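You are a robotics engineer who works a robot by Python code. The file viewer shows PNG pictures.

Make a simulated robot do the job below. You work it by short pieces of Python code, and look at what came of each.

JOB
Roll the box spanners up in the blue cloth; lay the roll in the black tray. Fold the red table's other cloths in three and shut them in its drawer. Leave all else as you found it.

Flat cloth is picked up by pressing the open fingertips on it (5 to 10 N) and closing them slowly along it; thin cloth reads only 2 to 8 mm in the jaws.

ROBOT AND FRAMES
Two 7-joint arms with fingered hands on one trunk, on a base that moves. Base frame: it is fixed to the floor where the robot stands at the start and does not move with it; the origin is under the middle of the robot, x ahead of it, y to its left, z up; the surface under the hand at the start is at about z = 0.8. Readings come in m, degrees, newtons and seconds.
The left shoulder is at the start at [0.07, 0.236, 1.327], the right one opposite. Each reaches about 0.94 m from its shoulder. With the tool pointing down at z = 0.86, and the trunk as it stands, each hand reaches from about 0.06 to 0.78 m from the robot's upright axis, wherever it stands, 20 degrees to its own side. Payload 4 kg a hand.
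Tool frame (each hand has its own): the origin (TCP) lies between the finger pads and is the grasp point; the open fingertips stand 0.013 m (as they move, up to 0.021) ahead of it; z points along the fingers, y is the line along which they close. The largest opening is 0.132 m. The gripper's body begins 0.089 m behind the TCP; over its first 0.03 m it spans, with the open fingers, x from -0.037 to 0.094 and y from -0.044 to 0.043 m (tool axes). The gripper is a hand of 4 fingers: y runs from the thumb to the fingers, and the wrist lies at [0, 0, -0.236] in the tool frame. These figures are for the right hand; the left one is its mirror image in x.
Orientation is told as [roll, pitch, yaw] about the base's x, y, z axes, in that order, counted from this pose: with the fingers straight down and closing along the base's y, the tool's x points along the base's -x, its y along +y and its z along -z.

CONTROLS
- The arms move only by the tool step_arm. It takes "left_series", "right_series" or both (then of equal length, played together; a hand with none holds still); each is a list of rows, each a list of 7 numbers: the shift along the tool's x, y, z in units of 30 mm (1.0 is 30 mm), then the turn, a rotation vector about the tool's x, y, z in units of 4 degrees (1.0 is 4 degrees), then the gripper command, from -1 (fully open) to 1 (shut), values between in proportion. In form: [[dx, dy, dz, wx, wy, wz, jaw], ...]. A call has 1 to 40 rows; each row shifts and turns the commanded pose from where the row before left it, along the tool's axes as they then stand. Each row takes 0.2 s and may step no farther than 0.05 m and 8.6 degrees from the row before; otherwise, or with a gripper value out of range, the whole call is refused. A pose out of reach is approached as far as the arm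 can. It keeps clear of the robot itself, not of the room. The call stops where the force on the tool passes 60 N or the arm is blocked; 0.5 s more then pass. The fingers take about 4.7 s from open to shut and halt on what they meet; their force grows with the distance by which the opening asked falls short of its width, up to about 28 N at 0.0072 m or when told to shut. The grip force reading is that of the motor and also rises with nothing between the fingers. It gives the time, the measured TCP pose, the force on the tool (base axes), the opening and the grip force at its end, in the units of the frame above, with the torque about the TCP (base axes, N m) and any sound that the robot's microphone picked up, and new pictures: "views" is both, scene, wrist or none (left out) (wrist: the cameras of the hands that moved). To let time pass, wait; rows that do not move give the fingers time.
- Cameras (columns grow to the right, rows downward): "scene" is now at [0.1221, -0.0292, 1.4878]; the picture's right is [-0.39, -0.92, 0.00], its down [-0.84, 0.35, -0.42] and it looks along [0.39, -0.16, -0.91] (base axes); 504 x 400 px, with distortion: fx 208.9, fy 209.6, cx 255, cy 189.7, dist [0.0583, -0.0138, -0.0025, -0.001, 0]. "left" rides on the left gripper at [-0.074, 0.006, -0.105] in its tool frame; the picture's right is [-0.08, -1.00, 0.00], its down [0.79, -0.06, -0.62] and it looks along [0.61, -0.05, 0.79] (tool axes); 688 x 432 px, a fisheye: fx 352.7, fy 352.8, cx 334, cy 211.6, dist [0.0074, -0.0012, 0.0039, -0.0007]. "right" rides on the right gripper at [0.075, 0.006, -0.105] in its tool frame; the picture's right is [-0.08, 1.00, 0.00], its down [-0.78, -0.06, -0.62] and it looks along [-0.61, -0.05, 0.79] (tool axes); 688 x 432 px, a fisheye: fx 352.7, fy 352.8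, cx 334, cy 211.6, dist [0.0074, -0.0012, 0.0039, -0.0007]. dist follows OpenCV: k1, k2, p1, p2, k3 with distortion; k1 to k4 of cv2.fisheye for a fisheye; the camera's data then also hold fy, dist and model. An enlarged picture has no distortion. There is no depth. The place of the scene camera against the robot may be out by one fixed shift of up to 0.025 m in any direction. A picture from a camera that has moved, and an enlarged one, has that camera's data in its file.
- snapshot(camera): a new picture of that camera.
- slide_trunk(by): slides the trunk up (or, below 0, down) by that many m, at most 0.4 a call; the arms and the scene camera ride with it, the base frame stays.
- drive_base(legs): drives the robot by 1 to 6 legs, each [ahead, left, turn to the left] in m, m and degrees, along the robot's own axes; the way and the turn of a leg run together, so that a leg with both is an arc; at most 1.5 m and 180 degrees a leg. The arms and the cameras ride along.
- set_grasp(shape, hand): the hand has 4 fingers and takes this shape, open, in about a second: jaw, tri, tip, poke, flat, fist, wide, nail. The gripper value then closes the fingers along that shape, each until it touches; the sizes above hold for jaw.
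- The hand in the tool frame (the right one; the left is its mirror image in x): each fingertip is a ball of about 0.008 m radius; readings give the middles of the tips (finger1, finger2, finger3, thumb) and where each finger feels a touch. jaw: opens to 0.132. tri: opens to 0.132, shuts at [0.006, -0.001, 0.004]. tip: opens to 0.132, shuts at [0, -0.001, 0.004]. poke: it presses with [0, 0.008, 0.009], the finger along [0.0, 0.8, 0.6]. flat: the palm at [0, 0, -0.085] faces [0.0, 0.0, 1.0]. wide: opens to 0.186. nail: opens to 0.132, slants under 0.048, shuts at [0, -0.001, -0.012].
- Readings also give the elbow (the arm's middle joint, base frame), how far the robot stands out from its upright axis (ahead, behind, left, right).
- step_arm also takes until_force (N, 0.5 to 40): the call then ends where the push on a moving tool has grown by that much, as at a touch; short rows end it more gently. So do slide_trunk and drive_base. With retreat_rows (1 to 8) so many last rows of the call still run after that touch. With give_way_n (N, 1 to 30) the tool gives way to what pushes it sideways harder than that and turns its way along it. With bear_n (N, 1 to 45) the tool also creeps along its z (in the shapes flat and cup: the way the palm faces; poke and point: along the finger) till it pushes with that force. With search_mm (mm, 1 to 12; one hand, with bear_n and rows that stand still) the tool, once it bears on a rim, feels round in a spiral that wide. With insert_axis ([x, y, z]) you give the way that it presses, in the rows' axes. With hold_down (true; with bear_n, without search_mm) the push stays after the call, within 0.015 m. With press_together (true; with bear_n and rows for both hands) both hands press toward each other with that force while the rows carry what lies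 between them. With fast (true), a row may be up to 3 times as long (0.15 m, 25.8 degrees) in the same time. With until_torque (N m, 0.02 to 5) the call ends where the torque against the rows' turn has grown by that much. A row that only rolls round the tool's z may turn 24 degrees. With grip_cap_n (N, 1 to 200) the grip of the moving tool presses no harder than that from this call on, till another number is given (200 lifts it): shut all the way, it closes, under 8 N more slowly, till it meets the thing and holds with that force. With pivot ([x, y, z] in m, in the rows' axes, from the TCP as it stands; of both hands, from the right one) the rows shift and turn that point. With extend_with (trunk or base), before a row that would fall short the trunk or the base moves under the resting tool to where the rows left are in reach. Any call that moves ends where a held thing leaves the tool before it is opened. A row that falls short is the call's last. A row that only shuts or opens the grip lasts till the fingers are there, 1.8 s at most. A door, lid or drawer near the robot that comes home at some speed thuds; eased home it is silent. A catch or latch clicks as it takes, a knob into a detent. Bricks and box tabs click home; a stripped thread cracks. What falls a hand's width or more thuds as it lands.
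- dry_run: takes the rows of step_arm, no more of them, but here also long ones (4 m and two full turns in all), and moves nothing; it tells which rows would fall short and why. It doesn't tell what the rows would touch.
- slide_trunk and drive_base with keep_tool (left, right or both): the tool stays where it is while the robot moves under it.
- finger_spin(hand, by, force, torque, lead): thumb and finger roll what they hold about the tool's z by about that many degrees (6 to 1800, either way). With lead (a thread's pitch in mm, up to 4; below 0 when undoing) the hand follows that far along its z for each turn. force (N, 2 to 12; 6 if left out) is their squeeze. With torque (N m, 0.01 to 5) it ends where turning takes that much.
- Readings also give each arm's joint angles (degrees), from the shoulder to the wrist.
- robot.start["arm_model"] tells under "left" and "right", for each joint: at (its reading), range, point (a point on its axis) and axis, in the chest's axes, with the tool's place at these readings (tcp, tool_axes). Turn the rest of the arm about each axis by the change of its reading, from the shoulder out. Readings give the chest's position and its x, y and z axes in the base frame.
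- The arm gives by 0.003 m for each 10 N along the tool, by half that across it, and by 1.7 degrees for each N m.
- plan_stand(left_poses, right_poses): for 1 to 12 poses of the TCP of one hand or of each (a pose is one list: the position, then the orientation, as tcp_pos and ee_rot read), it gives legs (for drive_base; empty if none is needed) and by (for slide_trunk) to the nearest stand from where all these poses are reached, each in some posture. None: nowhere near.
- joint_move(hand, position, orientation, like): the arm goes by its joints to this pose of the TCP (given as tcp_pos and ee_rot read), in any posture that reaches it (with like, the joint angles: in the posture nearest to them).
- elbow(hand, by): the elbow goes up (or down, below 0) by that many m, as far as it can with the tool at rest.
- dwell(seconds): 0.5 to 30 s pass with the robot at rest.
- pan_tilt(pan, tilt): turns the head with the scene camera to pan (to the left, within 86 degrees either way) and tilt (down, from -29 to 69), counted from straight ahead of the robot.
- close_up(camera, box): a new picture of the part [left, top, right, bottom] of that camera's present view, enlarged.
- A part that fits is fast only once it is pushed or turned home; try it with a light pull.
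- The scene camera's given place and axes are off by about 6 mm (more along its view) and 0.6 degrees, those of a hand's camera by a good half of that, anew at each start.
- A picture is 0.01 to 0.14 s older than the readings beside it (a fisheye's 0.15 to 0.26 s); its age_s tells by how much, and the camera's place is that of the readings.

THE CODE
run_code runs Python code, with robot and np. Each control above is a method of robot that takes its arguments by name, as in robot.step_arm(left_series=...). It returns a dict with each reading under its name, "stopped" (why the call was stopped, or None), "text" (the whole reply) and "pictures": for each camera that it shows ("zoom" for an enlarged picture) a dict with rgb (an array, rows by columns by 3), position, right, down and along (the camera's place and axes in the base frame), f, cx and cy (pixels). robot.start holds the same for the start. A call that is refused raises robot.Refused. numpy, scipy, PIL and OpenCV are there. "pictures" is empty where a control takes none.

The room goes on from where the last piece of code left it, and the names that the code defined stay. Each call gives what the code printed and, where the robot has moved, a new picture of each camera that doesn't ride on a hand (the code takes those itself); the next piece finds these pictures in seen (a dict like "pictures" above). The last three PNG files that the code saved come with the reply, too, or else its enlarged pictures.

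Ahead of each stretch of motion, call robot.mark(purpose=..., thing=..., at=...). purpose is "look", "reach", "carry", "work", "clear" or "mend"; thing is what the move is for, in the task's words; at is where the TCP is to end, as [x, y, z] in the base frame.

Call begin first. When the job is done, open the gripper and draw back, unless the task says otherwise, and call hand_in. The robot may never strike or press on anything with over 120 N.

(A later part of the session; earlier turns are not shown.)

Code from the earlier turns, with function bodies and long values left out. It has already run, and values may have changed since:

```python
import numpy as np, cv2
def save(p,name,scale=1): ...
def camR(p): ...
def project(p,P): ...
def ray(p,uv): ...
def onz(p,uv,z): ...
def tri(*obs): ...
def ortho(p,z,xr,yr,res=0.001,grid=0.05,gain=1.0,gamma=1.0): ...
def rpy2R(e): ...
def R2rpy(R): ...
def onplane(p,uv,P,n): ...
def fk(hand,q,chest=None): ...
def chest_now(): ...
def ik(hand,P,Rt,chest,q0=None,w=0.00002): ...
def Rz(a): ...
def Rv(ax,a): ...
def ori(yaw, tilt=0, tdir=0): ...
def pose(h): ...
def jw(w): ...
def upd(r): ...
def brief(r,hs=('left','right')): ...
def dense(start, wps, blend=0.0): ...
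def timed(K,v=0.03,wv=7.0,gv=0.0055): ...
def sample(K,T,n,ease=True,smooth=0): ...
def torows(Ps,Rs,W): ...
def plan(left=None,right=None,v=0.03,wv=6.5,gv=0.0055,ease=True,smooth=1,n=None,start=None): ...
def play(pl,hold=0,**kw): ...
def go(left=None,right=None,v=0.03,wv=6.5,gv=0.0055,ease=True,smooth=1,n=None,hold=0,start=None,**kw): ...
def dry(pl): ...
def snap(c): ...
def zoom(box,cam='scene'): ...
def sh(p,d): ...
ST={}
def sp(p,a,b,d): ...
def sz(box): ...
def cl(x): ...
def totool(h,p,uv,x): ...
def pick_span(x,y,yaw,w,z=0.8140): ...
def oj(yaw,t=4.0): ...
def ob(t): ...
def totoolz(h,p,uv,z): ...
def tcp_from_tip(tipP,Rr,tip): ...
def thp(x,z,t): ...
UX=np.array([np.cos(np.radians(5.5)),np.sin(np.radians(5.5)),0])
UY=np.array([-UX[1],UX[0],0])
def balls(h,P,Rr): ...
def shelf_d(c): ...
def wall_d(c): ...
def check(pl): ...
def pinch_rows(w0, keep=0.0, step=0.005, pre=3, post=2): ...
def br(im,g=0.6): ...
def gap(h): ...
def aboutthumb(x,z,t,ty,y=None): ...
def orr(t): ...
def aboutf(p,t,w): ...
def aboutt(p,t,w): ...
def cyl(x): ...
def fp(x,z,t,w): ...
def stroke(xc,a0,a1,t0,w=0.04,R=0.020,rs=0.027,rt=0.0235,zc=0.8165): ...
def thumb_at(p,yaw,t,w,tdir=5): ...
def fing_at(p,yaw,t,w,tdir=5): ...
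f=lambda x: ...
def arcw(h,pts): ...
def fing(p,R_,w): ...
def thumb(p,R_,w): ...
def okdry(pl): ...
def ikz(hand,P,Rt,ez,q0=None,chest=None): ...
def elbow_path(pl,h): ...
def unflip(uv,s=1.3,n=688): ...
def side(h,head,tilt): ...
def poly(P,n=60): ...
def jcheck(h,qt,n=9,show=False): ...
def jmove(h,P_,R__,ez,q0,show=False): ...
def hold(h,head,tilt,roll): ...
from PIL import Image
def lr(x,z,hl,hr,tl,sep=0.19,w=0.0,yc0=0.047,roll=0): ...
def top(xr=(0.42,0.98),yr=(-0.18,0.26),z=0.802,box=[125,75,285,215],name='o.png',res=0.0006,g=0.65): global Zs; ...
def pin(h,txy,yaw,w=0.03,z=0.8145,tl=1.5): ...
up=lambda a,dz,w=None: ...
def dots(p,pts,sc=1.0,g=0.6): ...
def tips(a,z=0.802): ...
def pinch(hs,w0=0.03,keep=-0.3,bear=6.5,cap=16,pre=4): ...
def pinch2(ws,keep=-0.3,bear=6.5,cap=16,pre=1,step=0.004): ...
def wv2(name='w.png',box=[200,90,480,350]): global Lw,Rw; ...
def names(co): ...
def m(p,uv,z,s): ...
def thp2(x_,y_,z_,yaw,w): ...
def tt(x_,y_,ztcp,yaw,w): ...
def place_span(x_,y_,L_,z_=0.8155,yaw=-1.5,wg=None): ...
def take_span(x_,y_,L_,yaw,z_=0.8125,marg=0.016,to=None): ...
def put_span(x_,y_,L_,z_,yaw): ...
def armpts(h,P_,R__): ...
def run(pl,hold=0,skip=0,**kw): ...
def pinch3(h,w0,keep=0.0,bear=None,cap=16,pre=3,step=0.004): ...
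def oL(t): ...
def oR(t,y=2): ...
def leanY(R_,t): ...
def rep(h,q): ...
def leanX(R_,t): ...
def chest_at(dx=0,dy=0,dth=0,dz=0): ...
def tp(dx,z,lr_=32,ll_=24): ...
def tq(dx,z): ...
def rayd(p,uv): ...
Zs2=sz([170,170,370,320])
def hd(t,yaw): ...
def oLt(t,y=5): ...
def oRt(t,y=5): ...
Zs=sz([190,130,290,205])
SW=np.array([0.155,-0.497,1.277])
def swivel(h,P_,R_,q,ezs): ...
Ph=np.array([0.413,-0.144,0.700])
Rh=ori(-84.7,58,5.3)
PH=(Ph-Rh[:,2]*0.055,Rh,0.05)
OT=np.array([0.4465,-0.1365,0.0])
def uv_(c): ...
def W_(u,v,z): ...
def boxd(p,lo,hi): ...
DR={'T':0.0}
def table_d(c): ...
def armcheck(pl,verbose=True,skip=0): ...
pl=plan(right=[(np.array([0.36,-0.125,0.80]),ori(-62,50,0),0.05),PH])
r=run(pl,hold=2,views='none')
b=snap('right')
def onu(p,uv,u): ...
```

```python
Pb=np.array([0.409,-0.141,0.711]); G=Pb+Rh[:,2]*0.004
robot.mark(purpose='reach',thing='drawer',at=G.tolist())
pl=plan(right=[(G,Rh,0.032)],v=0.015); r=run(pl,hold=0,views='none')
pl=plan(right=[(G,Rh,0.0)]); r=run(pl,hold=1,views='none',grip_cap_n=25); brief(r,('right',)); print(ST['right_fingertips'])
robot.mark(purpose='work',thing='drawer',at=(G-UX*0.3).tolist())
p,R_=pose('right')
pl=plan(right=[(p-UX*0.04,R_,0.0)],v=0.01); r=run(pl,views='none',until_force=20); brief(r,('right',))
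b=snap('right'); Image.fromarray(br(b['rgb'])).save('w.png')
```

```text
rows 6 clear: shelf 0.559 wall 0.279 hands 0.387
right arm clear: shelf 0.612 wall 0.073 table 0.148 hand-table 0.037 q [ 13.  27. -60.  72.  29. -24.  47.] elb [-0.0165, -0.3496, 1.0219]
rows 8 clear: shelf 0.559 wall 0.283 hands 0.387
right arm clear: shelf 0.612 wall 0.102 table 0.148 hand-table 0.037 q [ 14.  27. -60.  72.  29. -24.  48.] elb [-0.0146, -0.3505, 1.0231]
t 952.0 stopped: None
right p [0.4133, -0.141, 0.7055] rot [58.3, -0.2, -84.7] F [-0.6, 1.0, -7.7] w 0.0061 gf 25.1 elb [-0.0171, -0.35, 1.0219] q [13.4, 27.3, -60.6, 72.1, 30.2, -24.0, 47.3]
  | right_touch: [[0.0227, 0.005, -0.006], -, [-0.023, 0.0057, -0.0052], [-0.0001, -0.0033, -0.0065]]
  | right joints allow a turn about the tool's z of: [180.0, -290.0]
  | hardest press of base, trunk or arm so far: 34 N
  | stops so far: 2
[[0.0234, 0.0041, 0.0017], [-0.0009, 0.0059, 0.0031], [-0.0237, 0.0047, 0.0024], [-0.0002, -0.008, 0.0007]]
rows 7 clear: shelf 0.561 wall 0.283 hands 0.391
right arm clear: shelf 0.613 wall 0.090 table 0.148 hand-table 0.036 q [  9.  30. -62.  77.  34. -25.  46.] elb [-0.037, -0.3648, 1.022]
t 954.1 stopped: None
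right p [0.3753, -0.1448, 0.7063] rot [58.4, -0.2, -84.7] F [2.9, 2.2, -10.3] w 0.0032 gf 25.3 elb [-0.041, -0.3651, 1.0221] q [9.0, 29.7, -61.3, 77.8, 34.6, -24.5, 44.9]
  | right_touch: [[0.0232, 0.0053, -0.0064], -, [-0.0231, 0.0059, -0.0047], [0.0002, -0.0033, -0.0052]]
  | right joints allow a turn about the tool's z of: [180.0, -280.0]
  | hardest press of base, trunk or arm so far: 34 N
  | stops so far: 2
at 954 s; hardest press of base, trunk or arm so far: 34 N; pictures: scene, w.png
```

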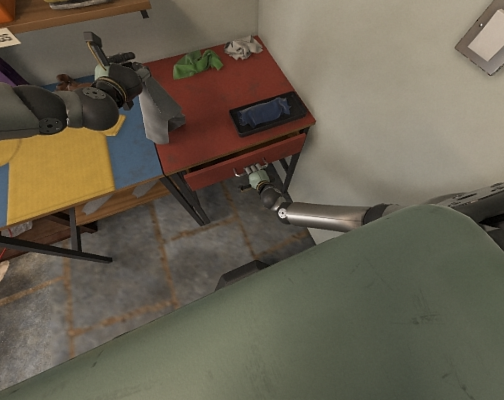

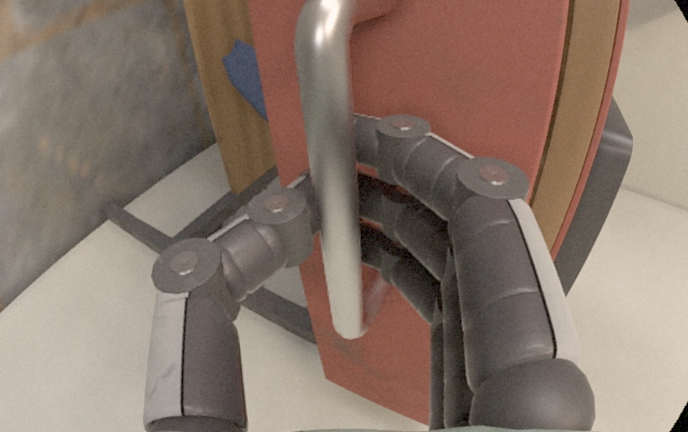

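```python
p,R_=pose('right')
pl=plan(right=[(p-UX*0.03+np.array([0,0,-0.002]),R_,0.0),(p-UX*0.19+np.array([0,0.0005,-0.003]),R_,0.0)],v=0.02); r=run(pl,views='none'); brief(r,('right',))
if not r['stopped'] and np.linalg.norm(ST['right_force'])<18:
    p,R_=pose('right')
    pl=plan(right=[(p-UX*0.12,R_,0.0)],v=0.02,ease=False); r=run(pl,views='none',until_force=9); brief(r,('right',))
print(uv_(pose('right')[0]),uv_(G))
Zs=sz([170,130,330,255]); Image.fromarray(br(Zs['rgb'])).save('z.png')
```

```text
rows 12 clear: shelf 0.589 wall 0.283 hands 0.402
right arm clear: shelf 0.646 wall 0.057 table 0.186 hand-table 0.074 q [-10.  36. -69.  92.  56. -19.  36.] elb [-0.1385, -0.4071, 1.0353]
t 956.9 stopped: None
right p [0.1864, -0.1638, 0.7059] rot [58.5, -0.2, -84.8] F [3.0, -0.2, -5.4] w 0.0029 gf 25.3 elb [-0.1401, -0.4098, 1.036] q [-9.6, 36.5, -69.4, 92.8, 57.1, -19.0, 35.9]
  | right_touch: [[0.0233, 0.0043, -0.0053], -, [-0.0233, 0.0056, -0.0049], [0.0002, -0.0029, -0.0052]]
  | right joints allow a turn about the tool's z of: [180.0, -220.0]
  | hardest press of base, trunk or arm so far: 34 N
  | stops so far: 2
rows 6 clear: shelf 0.745 wall 0.282 hands 0.488
right arm clear: shelf 0.817 wall 0.053 table 0.376 hand-table 0.264 q [-20.  37. -74.  93.  68. -10.  34.] elb [-0.196, -0.4154, 1.0498]
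t 962.2 stopped: None
right p [0.0675, -0.1758, 0.7059] rot [58.6, -0.2, -84.8] F [3.1, 0.1, -5.8] w 0.0025 gf 24.4 elb [-0.1981, -0.4149, 1.0498] q [-20.8, 36.7, -74.0, 93.5, 68.5, -9.9, 33.8]
  | right_touch: [[0.0234, 0.0052, -0.0064], -, [-0.0232, 0.0061, -0.005], [0.0004, -0.0029, -0.005]]
  | right joints allow a turn about the tool's z of: [180.0, -210.0]
  | hardest press of base, trunk or arm so far: 34 N
  | stops so far: 2
(-0.38102189725520563, -0.002793530390665242) (-0.03436649160688141, -0.0008969081342919923)
at 962 s; hardest press of base, trunk or arm so far: 34 N; pictures: scene, z.png
```

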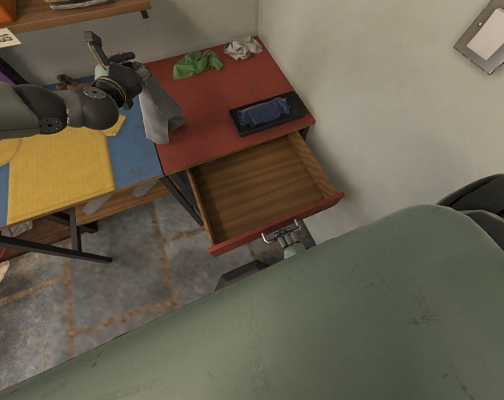

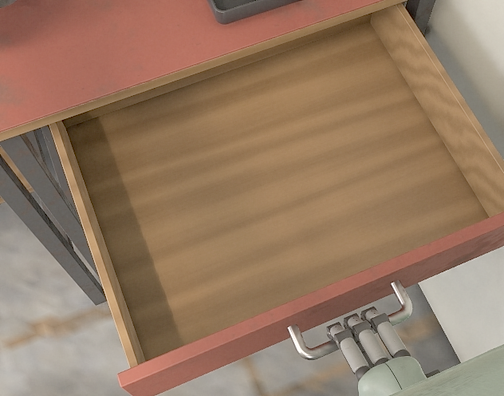

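```python
Zs=sz([170,120,360,270]); Image.fromarray(br(Zs['rgb'])).resize((1008,792)).save('z.png')
```

```text
at 962 s; hardest press of base, trunk or arm so far: 34 N; pictures: z.png
```

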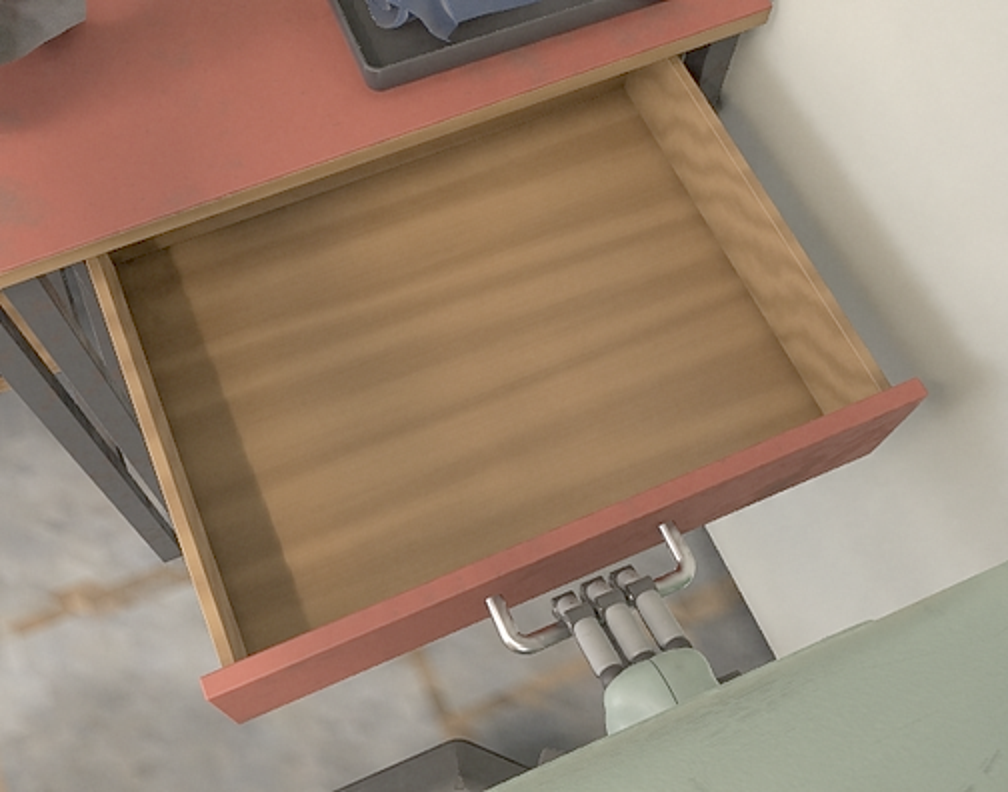

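```python
def muv(uv,z,p=None,s=2): return np.round(uv_(m(p or Zs,uv,z,s)),3)
print('front top',[muv(q_,0.774) for q_ in [(201,678),(209,699),(916,379),(928,392)]])
print('front bottom',[muv(q_,0.648) for q_ in [(241,722),(871,452)]])
for z in (0.75,0.76,0.77):
    print(z,'left in',muv((108,256),z),muv((246,656),z),'left out',muv((88,261),z),muv((222,665),z),'right in',muv((668,58),z),muv((880,390),z),'out',muv((680,56),z),muv((891,384),z))
for z in (0.655,0.665,0.675,0.685):
    print(z,'floor right',muv((626,85),z),muv((823,415),z),'back',muv((120,262),z))
print('table edge',muv((0,276),0.8),muv((768,8),0.8))
```

```text
front top [array([-0.333,  0.268]), array([-0.347,  0.267]), array([-0.332, -0.26 ]), array([-0.343, -0.263])]
front bottom [array([-0.344,  0.268]), array([-0.342, -0.267])]
0.75 left in [0.005 0.242] [-0.325  0.24 ] left out [0.007 0.257] [-0.325  0.256] right in [ 0.009 -0.246] [-0.323 -0.246] out [ 0.007 -0.256] [-0.322 -0.256]
0.76 left in [-0.002  0.241] [-0.327  0.239] left out [-0.     0.256] [-0.327  0.255] right in [ 0.002 -0.24 ] [-0.326 -0.24 ] out [ 0.    -0.251] [-0.325 -0.25 ]
0.77 left in [-0.009  0.24 ] [-0.33   0.238] left out [-0.007  0.255] [-0.329  0.254] right in [-0.005 -0.235] [-0.328 -0.235] out [-0.007 -0.245] [-0.327 -0.244]
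0.655 floor right [ 0.062 -0.248] [-0.301 -0.244] back [0.06  0.243]
0.665 floor right [ 0.055 -0.243] [-0.303 -0.239] back [0.053 0.242]
0.675 floor right [ 0.048 -0.238] [-0.306 -0.234] back [0.047 0.241]
0.685 floor right [ 0.041 -0.233] [-0.308 -0.23 ] back [0.04 0.24]
table edge [-0.016  0.312] [-0.011 -0.316]
at 962 s; hardest press of base, trunk or arm so far: 34 N; pictures: none, as the robot has not moved
```

```python
DR.update(T=0.347,vl=0.241,vr=-0.241,zt=0.76,zfront=0.775,zb=0.666)
def table_d(c):
    u,v=uv_(c); p=(u,v,c[2]); d=min(boxd(p,(-0.013,-0.35,0.776),(0.65,2,0.80)),boxd(p,(0.0,0.26,0.0),(0.65,2,0.80)),boxd(p,(0.05,-0.35,0.6),(0.65,2,0.80)))
    T=DR['T']; vl,vr,zt,zf,zb=DR['vl'],DR['vr'],DR['zt'],DR['zfront'],DR['zb']
    return min(d,boxd(p,(-T,vr-0.028,0.645),(-T+0.018,vl+0.028,zf)),boxd(p,(-T,vl,0.645),(0.05,vl+0.015,zt)),boxd(p,(-T,vr-0.015,0.645),(0.05,vr,zt)),boxd(p,(-T,vr,0.645),(0.05,vl,zb)))
Zs=sz([105,50,215,160]); Image.fromarray(br(Zs['rgb'])).resize((1008,792)).save('z.png')
a=snap('left'); Image.fromarray(br(a['rgb'])).save('w.png')
```

```text
at 962 s; hardest press of base, trunk or arm so far: 34 N; pictures: z.png, w.png
```

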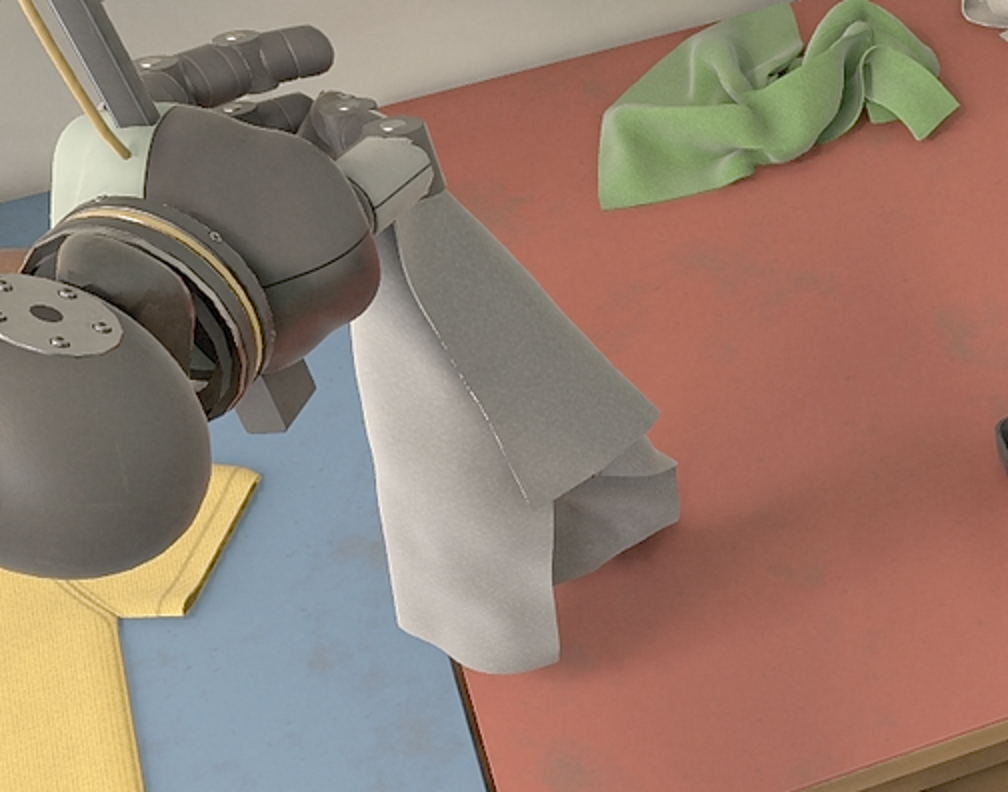

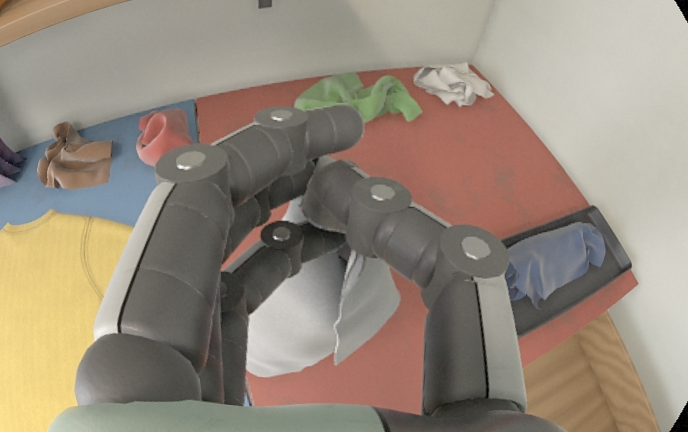

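```python
Lw=zoom([235,200,435,400],'left'); Image.fromarray(br(Lw['rgb'])).save('w.png')
s2=lambda uv:(uv[0]/2,uv[1]/2)
print(tri((Zs,s2((528,502))),(a,(335,363))))
print(tri((Zs,s2((660,412))),(a,(400,298))))
```

```text
(array([0.4963, 0.1156, 0.9541]), [0.002581261838589417, 0.0025812618385894106])
(array([0.5352, 0.0503, 0.9531]), [0.002805142990512863, 0.0028051429905128706])
at 962 s; hardest press of base, trunk or arm so far: 34 N; pictures: w.png
```

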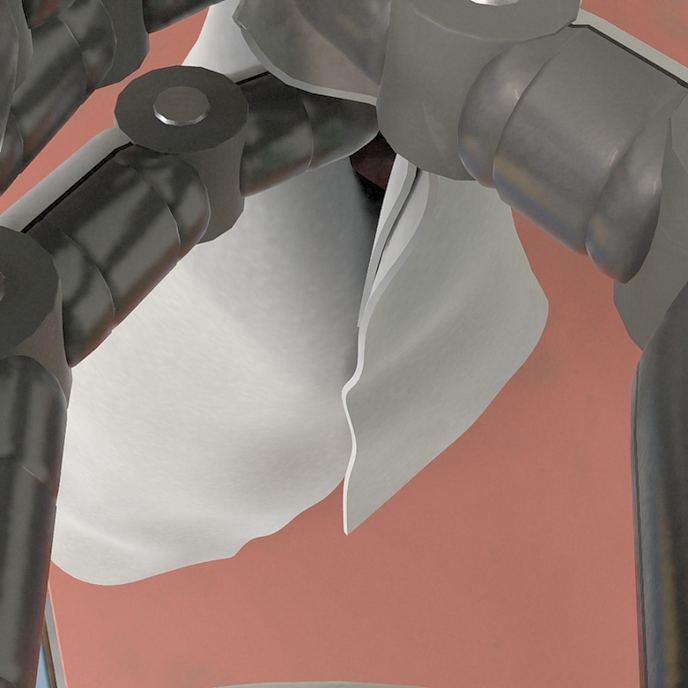

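```python
p,R_=pose('right')
g0=(p+np.array([0,0,-0.001]),R_,0.04)
w1=(p-R_[:,2]*0.04,R_,0.04)
w2=(W_(-0.405,0.01,0.805),ori(-100,60,3),0.04)
w3=(W_(-0.29,0.06,0.89),ori(-135,68,3),0.035)
w4=(np.array([0.355,-0.02,1.0]),oRt(76,10),0.03)
HL2=(np.array([0.47,0.03,1.16]),ori(48,48,-20),0.0)
pl=plan(left=[HL2],right=[w1,w2,w3,w4]); print(check(pl),armcheck(pl),okdry(pl)); print(np.round(elbow_path(pl,'right'),3))
```

```text
rows 26 clear: shelf 0.266 wall 0.282 hands 0.137
left arm clear: shelf 0.385 wall 0.502 table 0.337 hand-table 0.294 q [100.  22. -94.  98. -56. -27. -67.] elb [0.1546, 0.3782, 1.3868]
right arm clear: shelf 0.590 wall 0.038 table 0.151 hand-table 0.037 q [  4.  22. -55. 119.  54. -34.  89.] elb [-0.067, -0.3234, 1.0]
(np.float64(0.26554353687135646), np.float64(0.2816627397911935), np.float64(0.13674592933471122)) 0.038140885537489344 True
[[-0.197 -0.416  1.05 ]
 [-0.202 -0.419  1.053]
 [-0.208 -0.422  1.058]
 [-0.215 -0.43   1.066]
 [-0.219 -0.434  1.071]
 [-0.205 -0.414  1.051]
 [-0.18  -0.388  1.028]
 [-0.136 -0.366  1.012]
 [-0.089 -0.338  1.002]]
at 962 s; hardest press of base, trunk or arm so far: 34 N; pictures: scene
```

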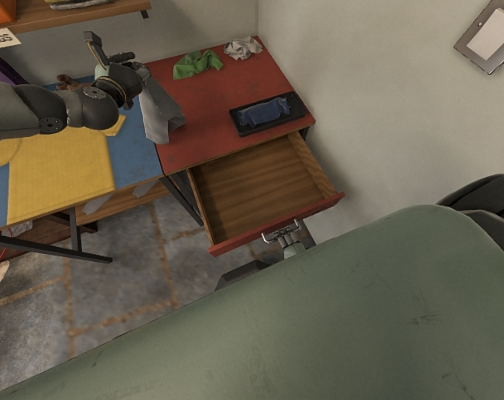

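```python
robot.mark(purpose='clear',thing='drawer',at=w1[0].tolist())
r=run(plan(right=[g0]),hold=1,views='none'); brief(r,('right',))
w2=(W_(-0.40,0.04,0.80),ori(-105,58,-5),0.04)
w3=(W_(-0.29,0.10,0.885),ori(-138,68,-3),0.035)
pl=plan(left=[HL2],right=[w1,w2,w3,w4]); print(np.round(elbow_path(pl,'right'),3))
robot.mark(purpose='reach',thing='grey cloth',at=w4[0].tolist())
r=run(pl,hold=3,views='none'); brief(r); print(gap('left'))
a=snap('left'); b=snap('right')
Image.fromarray(np.vstack([br(a['rgb']),br(b['rgb'])])).save('w.png')
Zs=sz([150,50,260,160]); Image.fromarray(br(Zs['rgb'])).resize((1008,792)).save('z.png')
```

```text
rows 10 clear: shelf 0.850 wall 0.282 hands 0.552
right arm clear: shelf 0.928 wall 0.055 table 0.150 hand-table 0.037 q [-21.  37. -74.  93.  68. -10.  34.] elb [-0.1968, -0.4151, 1.0493]
t 965.9 stopped: None
right p [0.0637, -0.1753, 0.7069] rot [58.3, -0.2, -84.7] F [-0.1, 0.4, 0.0] w 0.04 gf 0.1 elb [-0.199, -0.417, 1.051] q [-21.1, 36.9, -74.1, 93.9, 68.5, -10.0, 33.6]
  | right joints allow a turn about the tool's z of: [180.0, -210.0]
  | hardest press of base, trunk or arm so far: 34 N
  | stops so far: 2
[[-0.199 -0.416  1.051]
 [-0.223 -0.414  1.058]
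 [-0.24  -0.375  1.04 ]
 [-0.224 -0.346  1.021]
 [-0.196 -0.323  1.005]
 [-0.148 -0.324  0.998]
 [-0.099 -0.321  0.996]]
rows 20 clear: shelf 0.266 wall 0.282 hands 0.137
left arm clear: shelf 0.386 wall 0.502 table 0.337 hand-table 0.294 q [100.  22. -95.  98. -56. -27. -67.] elb [0.1539, 0.3779, 1.3875]
right arm clear: shelf 0.590 wall 0.048 table 0.154 hand-table 0.040 q [  3.  21. -53. 119.  53. -33.  88.] elb [-0.0757, -0.3183, 0.9975]
right hand would fall short: row 5, 6 (row 5: the arm would meet the robot's body; short by 0.027 m and 6.0 degrees; another posture of the arm reaches the last pose; with extend_with the robot looks for a place from which the rows are in reach)
left fingertips at the last pose, as now bent (base frame): [[0.485, 0.047, 1.165], [0.469, 0.036, 1.145], [0.459, 0.011, 1.153], [0.472, 0.028, 1.161]]
r
Traceback (most recent call last):
  File "code341", line 7, in <module>
    r=run(pl,hold=3,views='none'); brief(r); print(gap('left'))
  File "code276", line 16, in run
    c=check(pl); assert min(c)>0.002,'clearance'; assert armcheck(pl,skip=skip)>0.005,'arm clearance'; assert okdry(pl),'reach'
                                                                                                              ~~~~~^^^^
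AssertionError: reach
at 966 s; hardest press of base, trunk or arm so far: 34 N; pictures: scene
```

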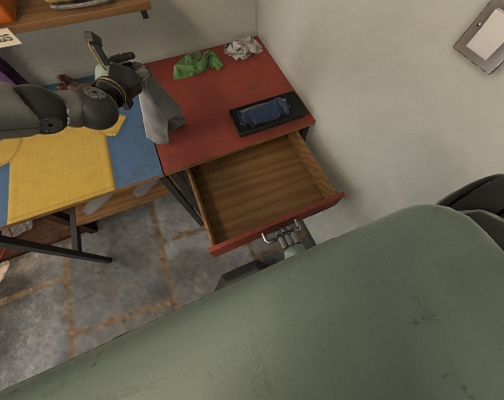

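```python
w1=(w1[0]+np.array([0.004,0,0.004]),ori(-85,54,5),0.04)
w2=(W_(-0.395,0.012,0.803),ori(-100,52,2),0.04)
w3=(W_(-0.28,0.07,0.885),ori(-135,64,2),0.035)
pl=plan(left=[HL2],right=[w1,w2,w3,w4]); print(np.round(elbow_path(pl,'right'),3))
r=run(pl,hold=3,views='none'); brief(r); print(gap('left'))
a=snap('left'); b=snap('right')
Image.fromarray(np.vstack([br(a['rgb']),br(b['rgb'])])).save('w.png')
Zs=sz([150,50,260,160]); Image.fromarray(br(Zs['rgb'])).resize((1008,792)).save('z.png')
```

```text
[[-0.199 -0.416  1.051]
 [-0.209 -0.441  1.073]
 [-0.212 -0.432  1.067]
 [-0.202 -0.402  1.042]
 [-0.178 -0.372  1.02 ]
 [-0.135 -0.357  1.008]
 [-0.091 -0.334  1.001]]
rows 20 clear: shelf 0.266 wall 0.282 hands 0.137
left arm clear: shelf 0.386 wall 0.502 table 0.337 hand-table 0.294 q [100.  22. -95.  98. -56. -27. -67.] elb [0.1539, 0.3779, 1.3875]
right arm clear: shelf 0.590 wall 0.031 table 0.154 hand-table 0.040 q [  4.  21. -55. 119.  54. -34.  89.] elb [-0.0706, -0.3215, 0.9992]
t 970.8 stopped: None
left p [0.4705, 0.0296, 1.1595] rot [-45.5, -16.0, 54.8] F [-1.5, -1.2, -1.8] w 0.0 gf 15.9 elb [0.1549, 0.3792, 1.38] q [98.7, 22.4, -91.9, 98.1, -57.8, -27.9, -67.9]
right p [0.3557, -0.0188, 0.9984] rot [-0.3, 75.6, -170.1] F [0.3, 0.3, -0.9] w 0.031 gf 0.2 elb [-0.0931, -0.3079, 0.9941] q [-0.4, 18.3, -49.8, 119.2, 49.5, -32.4, 86.4]
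  | left_mean force: [-1.57, -1.18, -1.76]
  | right_mean force: [0.56, 0.4, -1.04]
  | left joints allow a turn about the tool's z of: [130.0, -260.0]
  | right joints allow a turn about the tool's z of: [100.0, -270.0]
  | hardest press of base, trunk or arm so far: 34 N
  | stops so far: 2
0.0179
at 972 s; hardest press of base, trunk or arm so far: 34 N; pictures: scene, w.png, z.png
```

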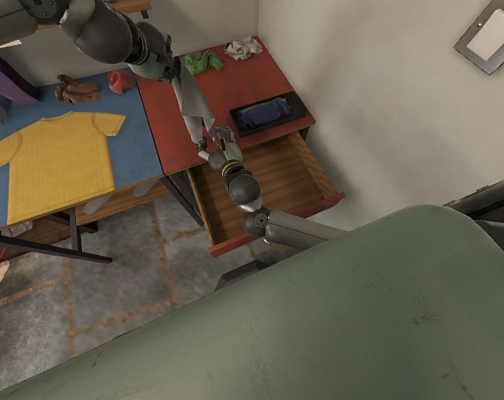

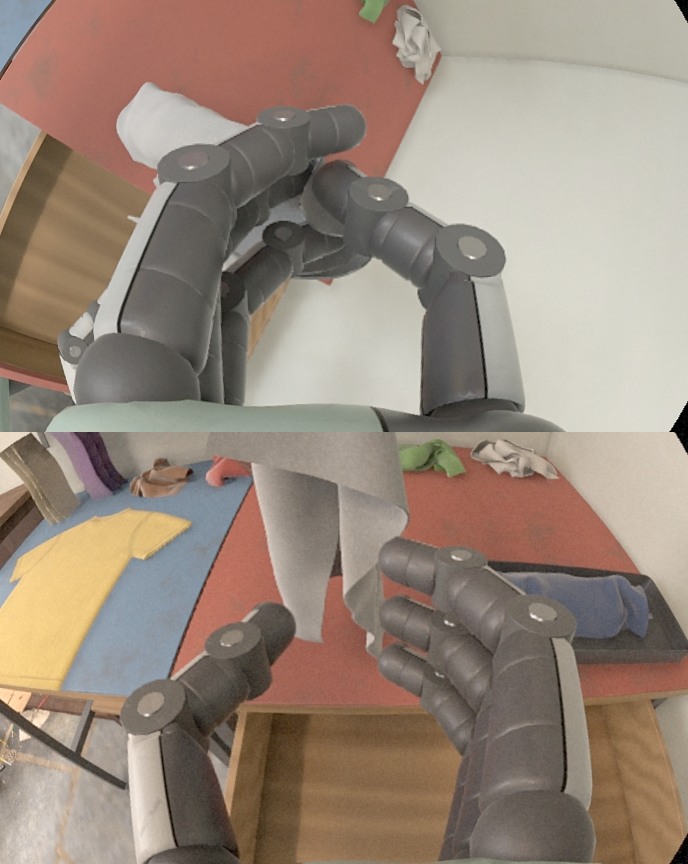

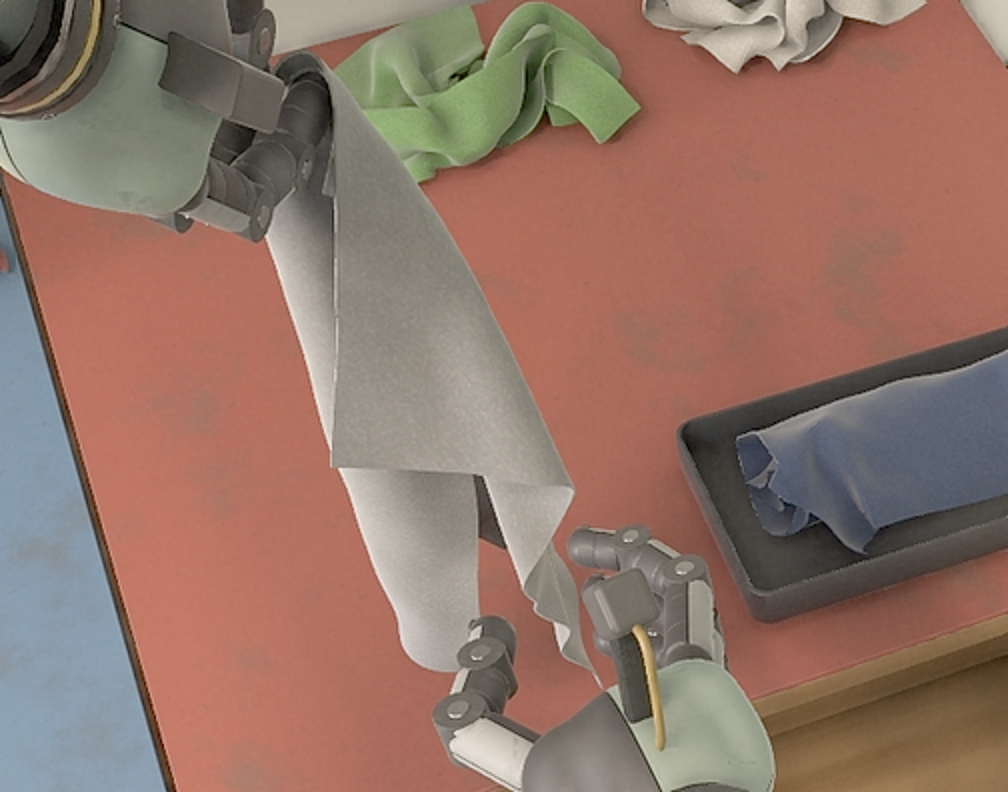

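```python
Rw=zoom([170,0,430,260],'right'); Image.fromarray(br(Rw['rgb'])).save('w.png')
print('corner',tri((Zs,s2((332,466))),(b,(207,23))))
print('fold',tri((Zs,s2((573,490))),(b,(407,82))))
print('mid',tri((Zs,s2((475,474))),(b,(337,51))))
print('low right',tri((Zs,s2((600,685))),(b,(381,228))))
print('left lobe',tri((Zs,s2((470,668))),(b,(321,208))))
```

```text
corner (array([0.412 , 0.0466, 1.0426]), [0.003916288157902146, 0.003916288157902274])
fold (array([ 0.3754, -0.0401,  1.0355]), [0.0033680534196851193, 0.0033680534196850877])
mid (array([ 0.4082, -0.0084,  1.0265]), [0.007030465205310558, 0.0070304652053105095])
low right (array([ 0.5913, -0.0323,  0.64  ]), [0.0026098323430641386, 0.002609832343064095])
left lobe (array([0.512 , 0.036 , 0.7841]), [0.0010107101234290644, 0.001010710123429161])
at 972 s; hardest press of base, trunk or arm so far: 34 N; pictures: w.png
```

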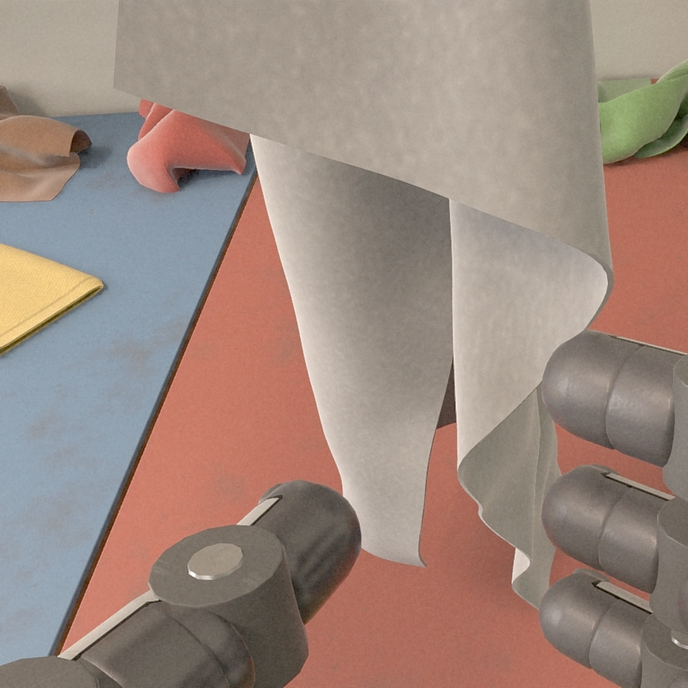

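```python
Lw=zoom([90,150,210,270],'left'); Image.fromarray(br(Lw['rgb'])).save('w.png')
print(tri((a,(129,217)),(Rw,(114,88))), tri((a,(129,217)),(Zs,s2((332,466)))))
c,d=rayd(Rw,(114,88)); gp=pose('left')[0]
for s in np.arange(0.16,0.28,0.02): P_=c+d*s; print(f(P_),round(np.linalg.norm(P_-gp),3),np.round(project(a,P_)))
```

```text
(array([0.4163, 0.0468, 1.0448]), [0.0004303261456840233, 0.0004303261456840617]) (array([0.4145, 0.0472, 1.0377]), [0.002575752801865609, 0.002575752801865466])
[0.4053, 0.0396, 1.049] 0.129 [132. 241.]
[0.4216, 0.0495, 1.0431] 0.128 [130. 206.]
[0.4379, 0.0595, 1.0371] 0.13 [130. 172.]
[0.4542, 0.0694, 1.0312] 0.135 [131. 139.]
[0.4705, 0.0793, 1.0252] 0.143 [133. 107.]
[0.4868, 0.0893, 1.0192] 0.153 [136.  76.]
[0.5031, 0.0992, 1.0133] 0.165 [139.  48.]
at 972 s; hardest press of base, trunk or arm so far: 34 N; pictures: w.png
```

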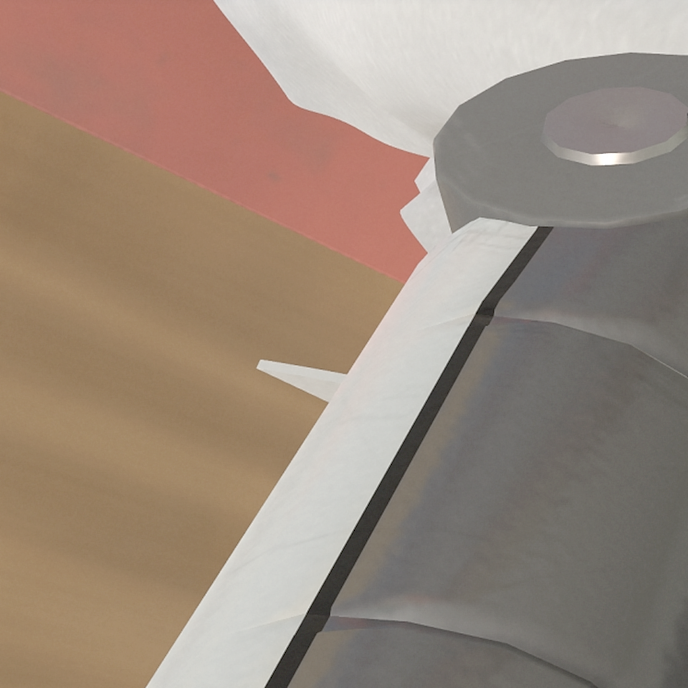

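```python
Rw0=Rw; gp0=pose('left')[0].copy()
HL3=(np.array([0.47,0.03,1.235]),ori(48,48,-20),0.0)
w5=(np.array([0.365,-0.03,0.90]),oRt(78,8),0.03)
pl=plan(left=[HL3],right=[w5],v=0.02)
robot.mark(purpose='reach',thing='grey cloth',at=w5[0].tolist())
r=run(pl,hold=4,views='none'); brief(r); print(gap('left'))
b=snap('right'); Rw=zoom([210,0,470,260],'right'); Image.fromarray(np.hstack([br(Rw['rgb'])])).save('w.png'); Image.fromarray(br(b['rgb'])).save('w2.png')
Zs=sz([150,50,260,160]); Image.fromarray(br(Zs['rgb'])).resize((1008,792)).save('z.png')
```

```text
rows 7 clear: shelf 0.329 wall 0.392 hands 0.136
left arm clear: shelf 0.437 wall 0.502 table 0.446 hand-table 0.353 q [105.  21. -88.  96. -64. -22. -66.] elb [0.1499, 0.373, 1.419]
right arm clear: shelf 0.589 wall 0.149 table 0.101 hand-table 0.114 q [ -1.  18. -50. 101.  46. -17. 100.] elb [-0.0986, -0.3051, 0.9925]
t 973.9 stopped: None
left p [0.4702, 0.0303, 1.2352] rot [-46.0, -16.2, 54.9] F [-1.8, -1.3, -1.7] w 0.0 gf 16.2 elb [0.1491, 0.374, 1.419] q [105.0, 21.7, -87.2, 96.4, -64.8, -21.9, -65.5]
right p [0.3649, -0.0302, 0.9] rot [0.0, 78.0, -171.8] F [0.8, 0.4, -1.0] w 0.031 gf 0.0 elb [-0.1012, -0.307, 0.9929] q [-1.7, 18.1, -50.3, 101.5, 46.3, -16.9, 99.8]
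  | left_mean force: [-1.64, -1.23, -1.73]
  | right_mean force: [0.76, 0.32, -1.11]
  | left joints allow a turn about the tool's z of: [140.0, -250.0]
  | right joints allow a turn about the tool's z of: [90.0, -290.0]
  | hardest press of base, trunk or arm so far: 34 N
  | stops so far: 2
0.0179
at 974 s; hardest press of base, trunk or arm so far: 34 N; pictures: scene, w.png, w2.png, z.png
```

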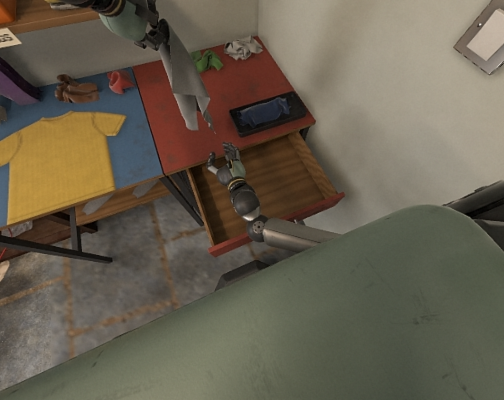

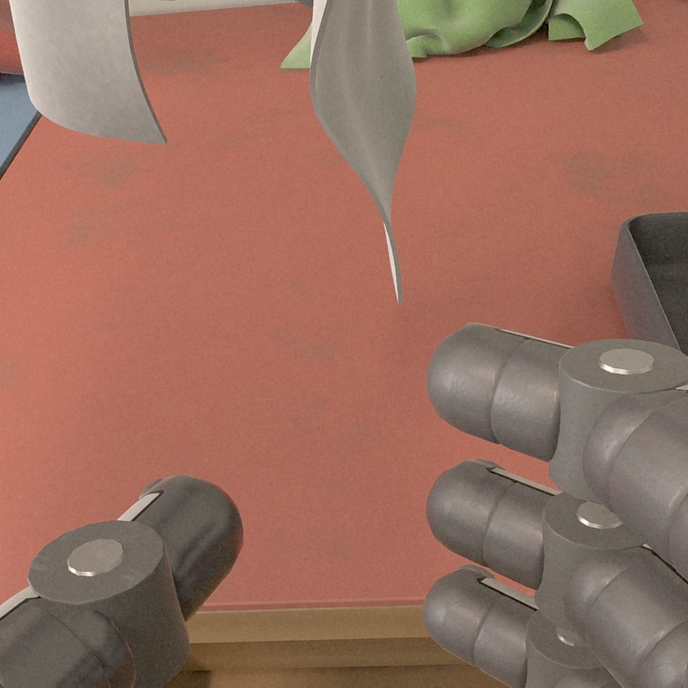

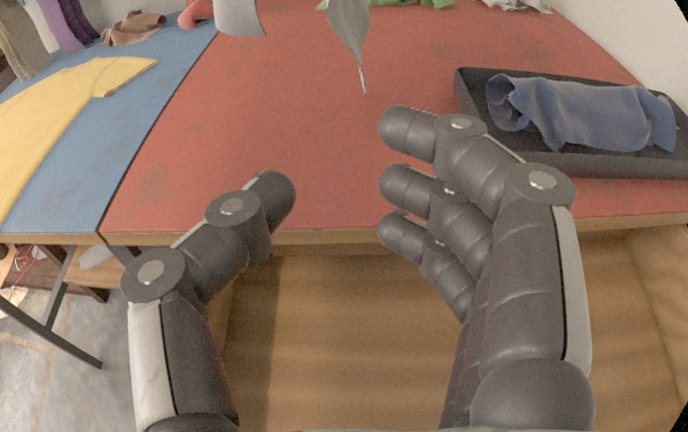

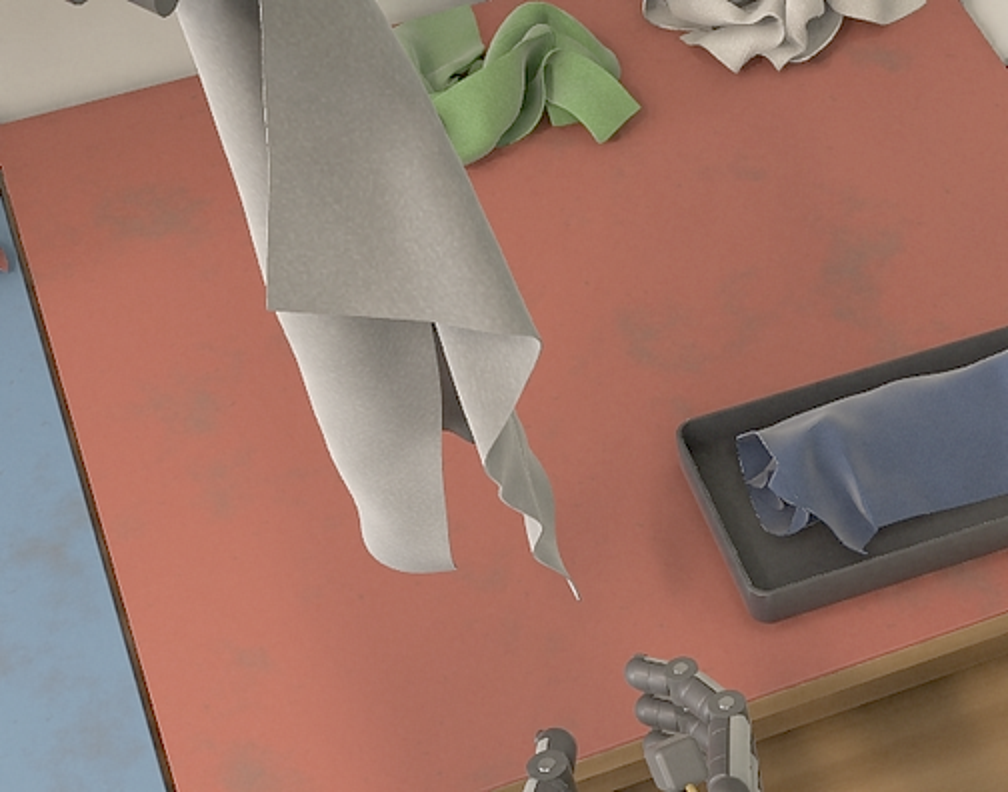

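```python
def shifted(p,d): q=dict(p); q['position']=np.array(p['position'])+d; return q
dL=pose('left')[0]-gp0
print(tri((Rw,(399,301)),(Zs,s2((578,600)))))
print(tri((Rw,(399,301)),(shifted(Rw0,dL),(545,613))))
print('left lobe',tri((Rw,(165,142)),(Zs,s2((455,570)))),tri((Rw,(165,142)),(shifted(Rw0,dL),(425,567))))
print('kink',tri((Rw,(313,95)),(Zs,s2((533,557)))),tri((Rw,(313,95)),(shifted(Rw0,dL),(513,587))))
```

```text
(array([ 0.4479, -0.0339,  0.8917]), [0.0038099585703786276, 0.0038099585703786115])
(array([ 0.4811, -0.034 ,  0.8723]), [0.0014751555725781831, 0.0014751555725781716])
left lobe (array([0.4551, 0.018 , 0.9249]), [0.003969526524605736, 0.003969526524605832]) (array([0.4633, 0.017 , 0.9238]), [1.0840470610706937e-05, 1.0840470610626111e-05])
kink (array([ 0.4363, -0.0188,  0.9405]), [0.004018005387882301, 0.00401800538788224]) (array([ 0.4461, -0.0212,  0.9383]), [1.1305279146307492e-05, 1.1305279146342332e-05])
at 974 s; hardest press of base, trunk or arm so far: 34 N; pictures: none, as the robot has not moved
```

```python
Rw1=Rw
pl=plan(right=[(np.array([0.425,-0.033,0.908]),oRt(80,4),0.03)],v=0.02)
r=run(pl,hold=2,views='none'); brief(r,('right',))
Rw=zoom([210,0,470,260],'right'); Image.fromarray(br(Rw['rgb'])).save('w.png')
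```

```text
rows 6 clear: shelf 0.432 wall 0.391 hands 0.238
right arm clear: shelf 0.545 wall 0.154 table 0.096 hand-table 0.086 q [  5.  13. -47.  92.  46. -17. 102.] elb [-0.0609, -0.2733, 0.9904]
t 975.9 stopped: None
right p [0.4251, -0.0335, 0.9081] rot [0.9, 80.2, -175.3] F [0.5, 0.3, -1.4] w 0.031 gf 0.1 elb [-0.0631, -0.2742, 0.991] q [5.0, 13.1, -47.7, 92.4, 46.3, -16.3, 101.4]
  | left_mean force: [-1.72, -1.28, -1.68]
  | right_mean force: [0.69, 0.34, -1.35]
  | right joints allow a turn about the tool's z of: [90.0, -310.0]
  | hardest press of base, trunk or arm so far: 34 N
  | stops so far: 2
at 976 s; hardest press of base, trunk or arm so far: 34 N; pictures: scene, w.png
```

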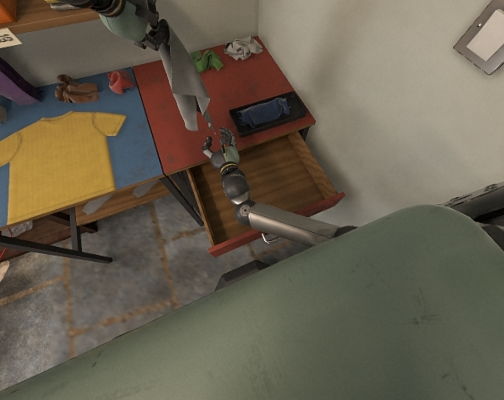

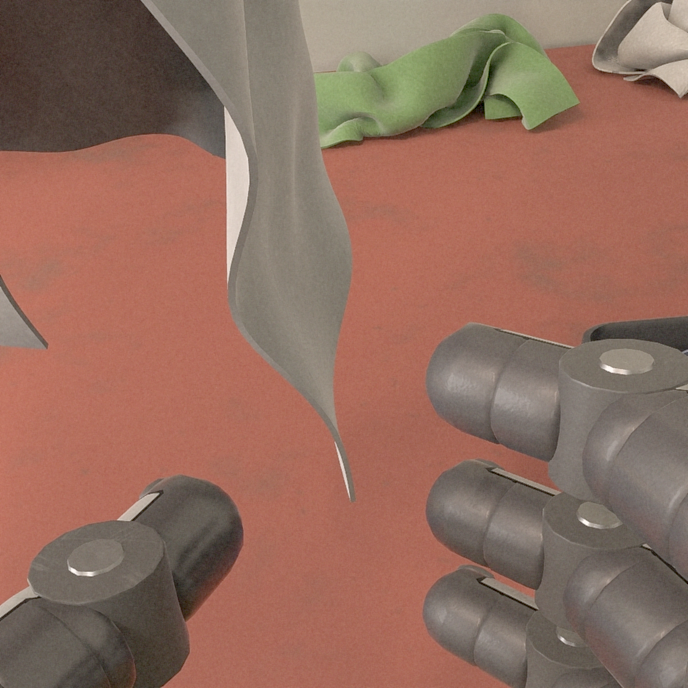

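```python
print('tip',tri((Rw,(353,500)),(Rw1,(399,301))))
print('kink',tri((Rw,(231,305)),(Rw1,(313,95))))
print('cross',tri((Rw,(335,432)),(Rw1,(387,222))))
print('far bulge',tri((Rw,(352,255)),(Rw1,(416,95))))
print('left lobe',tri((Rw,(46,347)),(Rw1,(165,142))))
```

```text
tip (array([ 0.4561, -0.037 ,  0.8877]), [0.00013608696898492504, 0.00013608696898492664])
kink (array([ 0.4476, -0.0205,  0.9379]), [0.0003962412016893115, 0.0003962412016893163])
cross (array([ 0.4486, -0.035 ,  0.9116]), [6.463399055367348e-05, 6.463399055366641e-05])
far bulge (array([ 0.5043, -0.0376,  0.9176]), [0.0009139285032132516, 0.0009139285032132618])
left lobe (array([0.4513, 0.0135, 0.929 ]), [0.0009741403273090107, 0.0009741403273090244])
at 976 s; hardest press of base, trunk or arm so far: 34 N; pictures: none, as the robot has not moved
```

```python
G=np.array([0.460,-0.0355,0.907]); Rg=oRt(80,3)
robot.mark(purpose='reach',thing='grey cloth',at=G.tolist())
pl=plan(right=[(G,Rg,0.026)],v=0.015); r=run(pl,views='none')
r=run(plan(right=[(G,Rg,0.0)]),hold=1,views='none',grip_cap_n=16); brief(r,('right',)); print(gap('right'))
Rw=zoom([210,0,470,260],'right'); Image.fromarray(br(Rw['rgb'])).save('w.png')
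```

```text
rows 5 clear: shelf 0.401 wall 0.388 hands 0.229
right arm clear: shelf 0.513 wall 0.184 table 0.095 hand-table 0.076 q [  9.  11. -46.  86.  43. -17. 104.] elb [-0.0369, -0.2609, 0.9943]
rows 7 clear: shelf 0.401 wall 0.388 hands 0.229
right arm clear: shelf 0.513 wall 0.195 table 0.100 hand-table 0.076 q [  9.  11. -45.  86.  43. -16. 104.] elb [-0.0384, -0.2595, 0.9937]
t 980.4 stopped: None
right p [0.4598, -0.0353, 0.9071] rot [-2.7, 79.8, -179.8] F [0.6, 0.1, -1.3] w 0.0 gf 16.1 elb [-0.0411, -0.2601, 0.993] q [8.7, 10.9, -45.2, 87.2, 43.4, -16.8, 103.6]
  | right joints allow a turn about the tool's z of: [90.0, -340.0]
  | hardest press of base, trunk or arm so far: 34 N
  | stops so far: 2
0.0151
at 981 s; hardest press of base, trunk or arm so far: 34 N; pictures: scene, w.png
```

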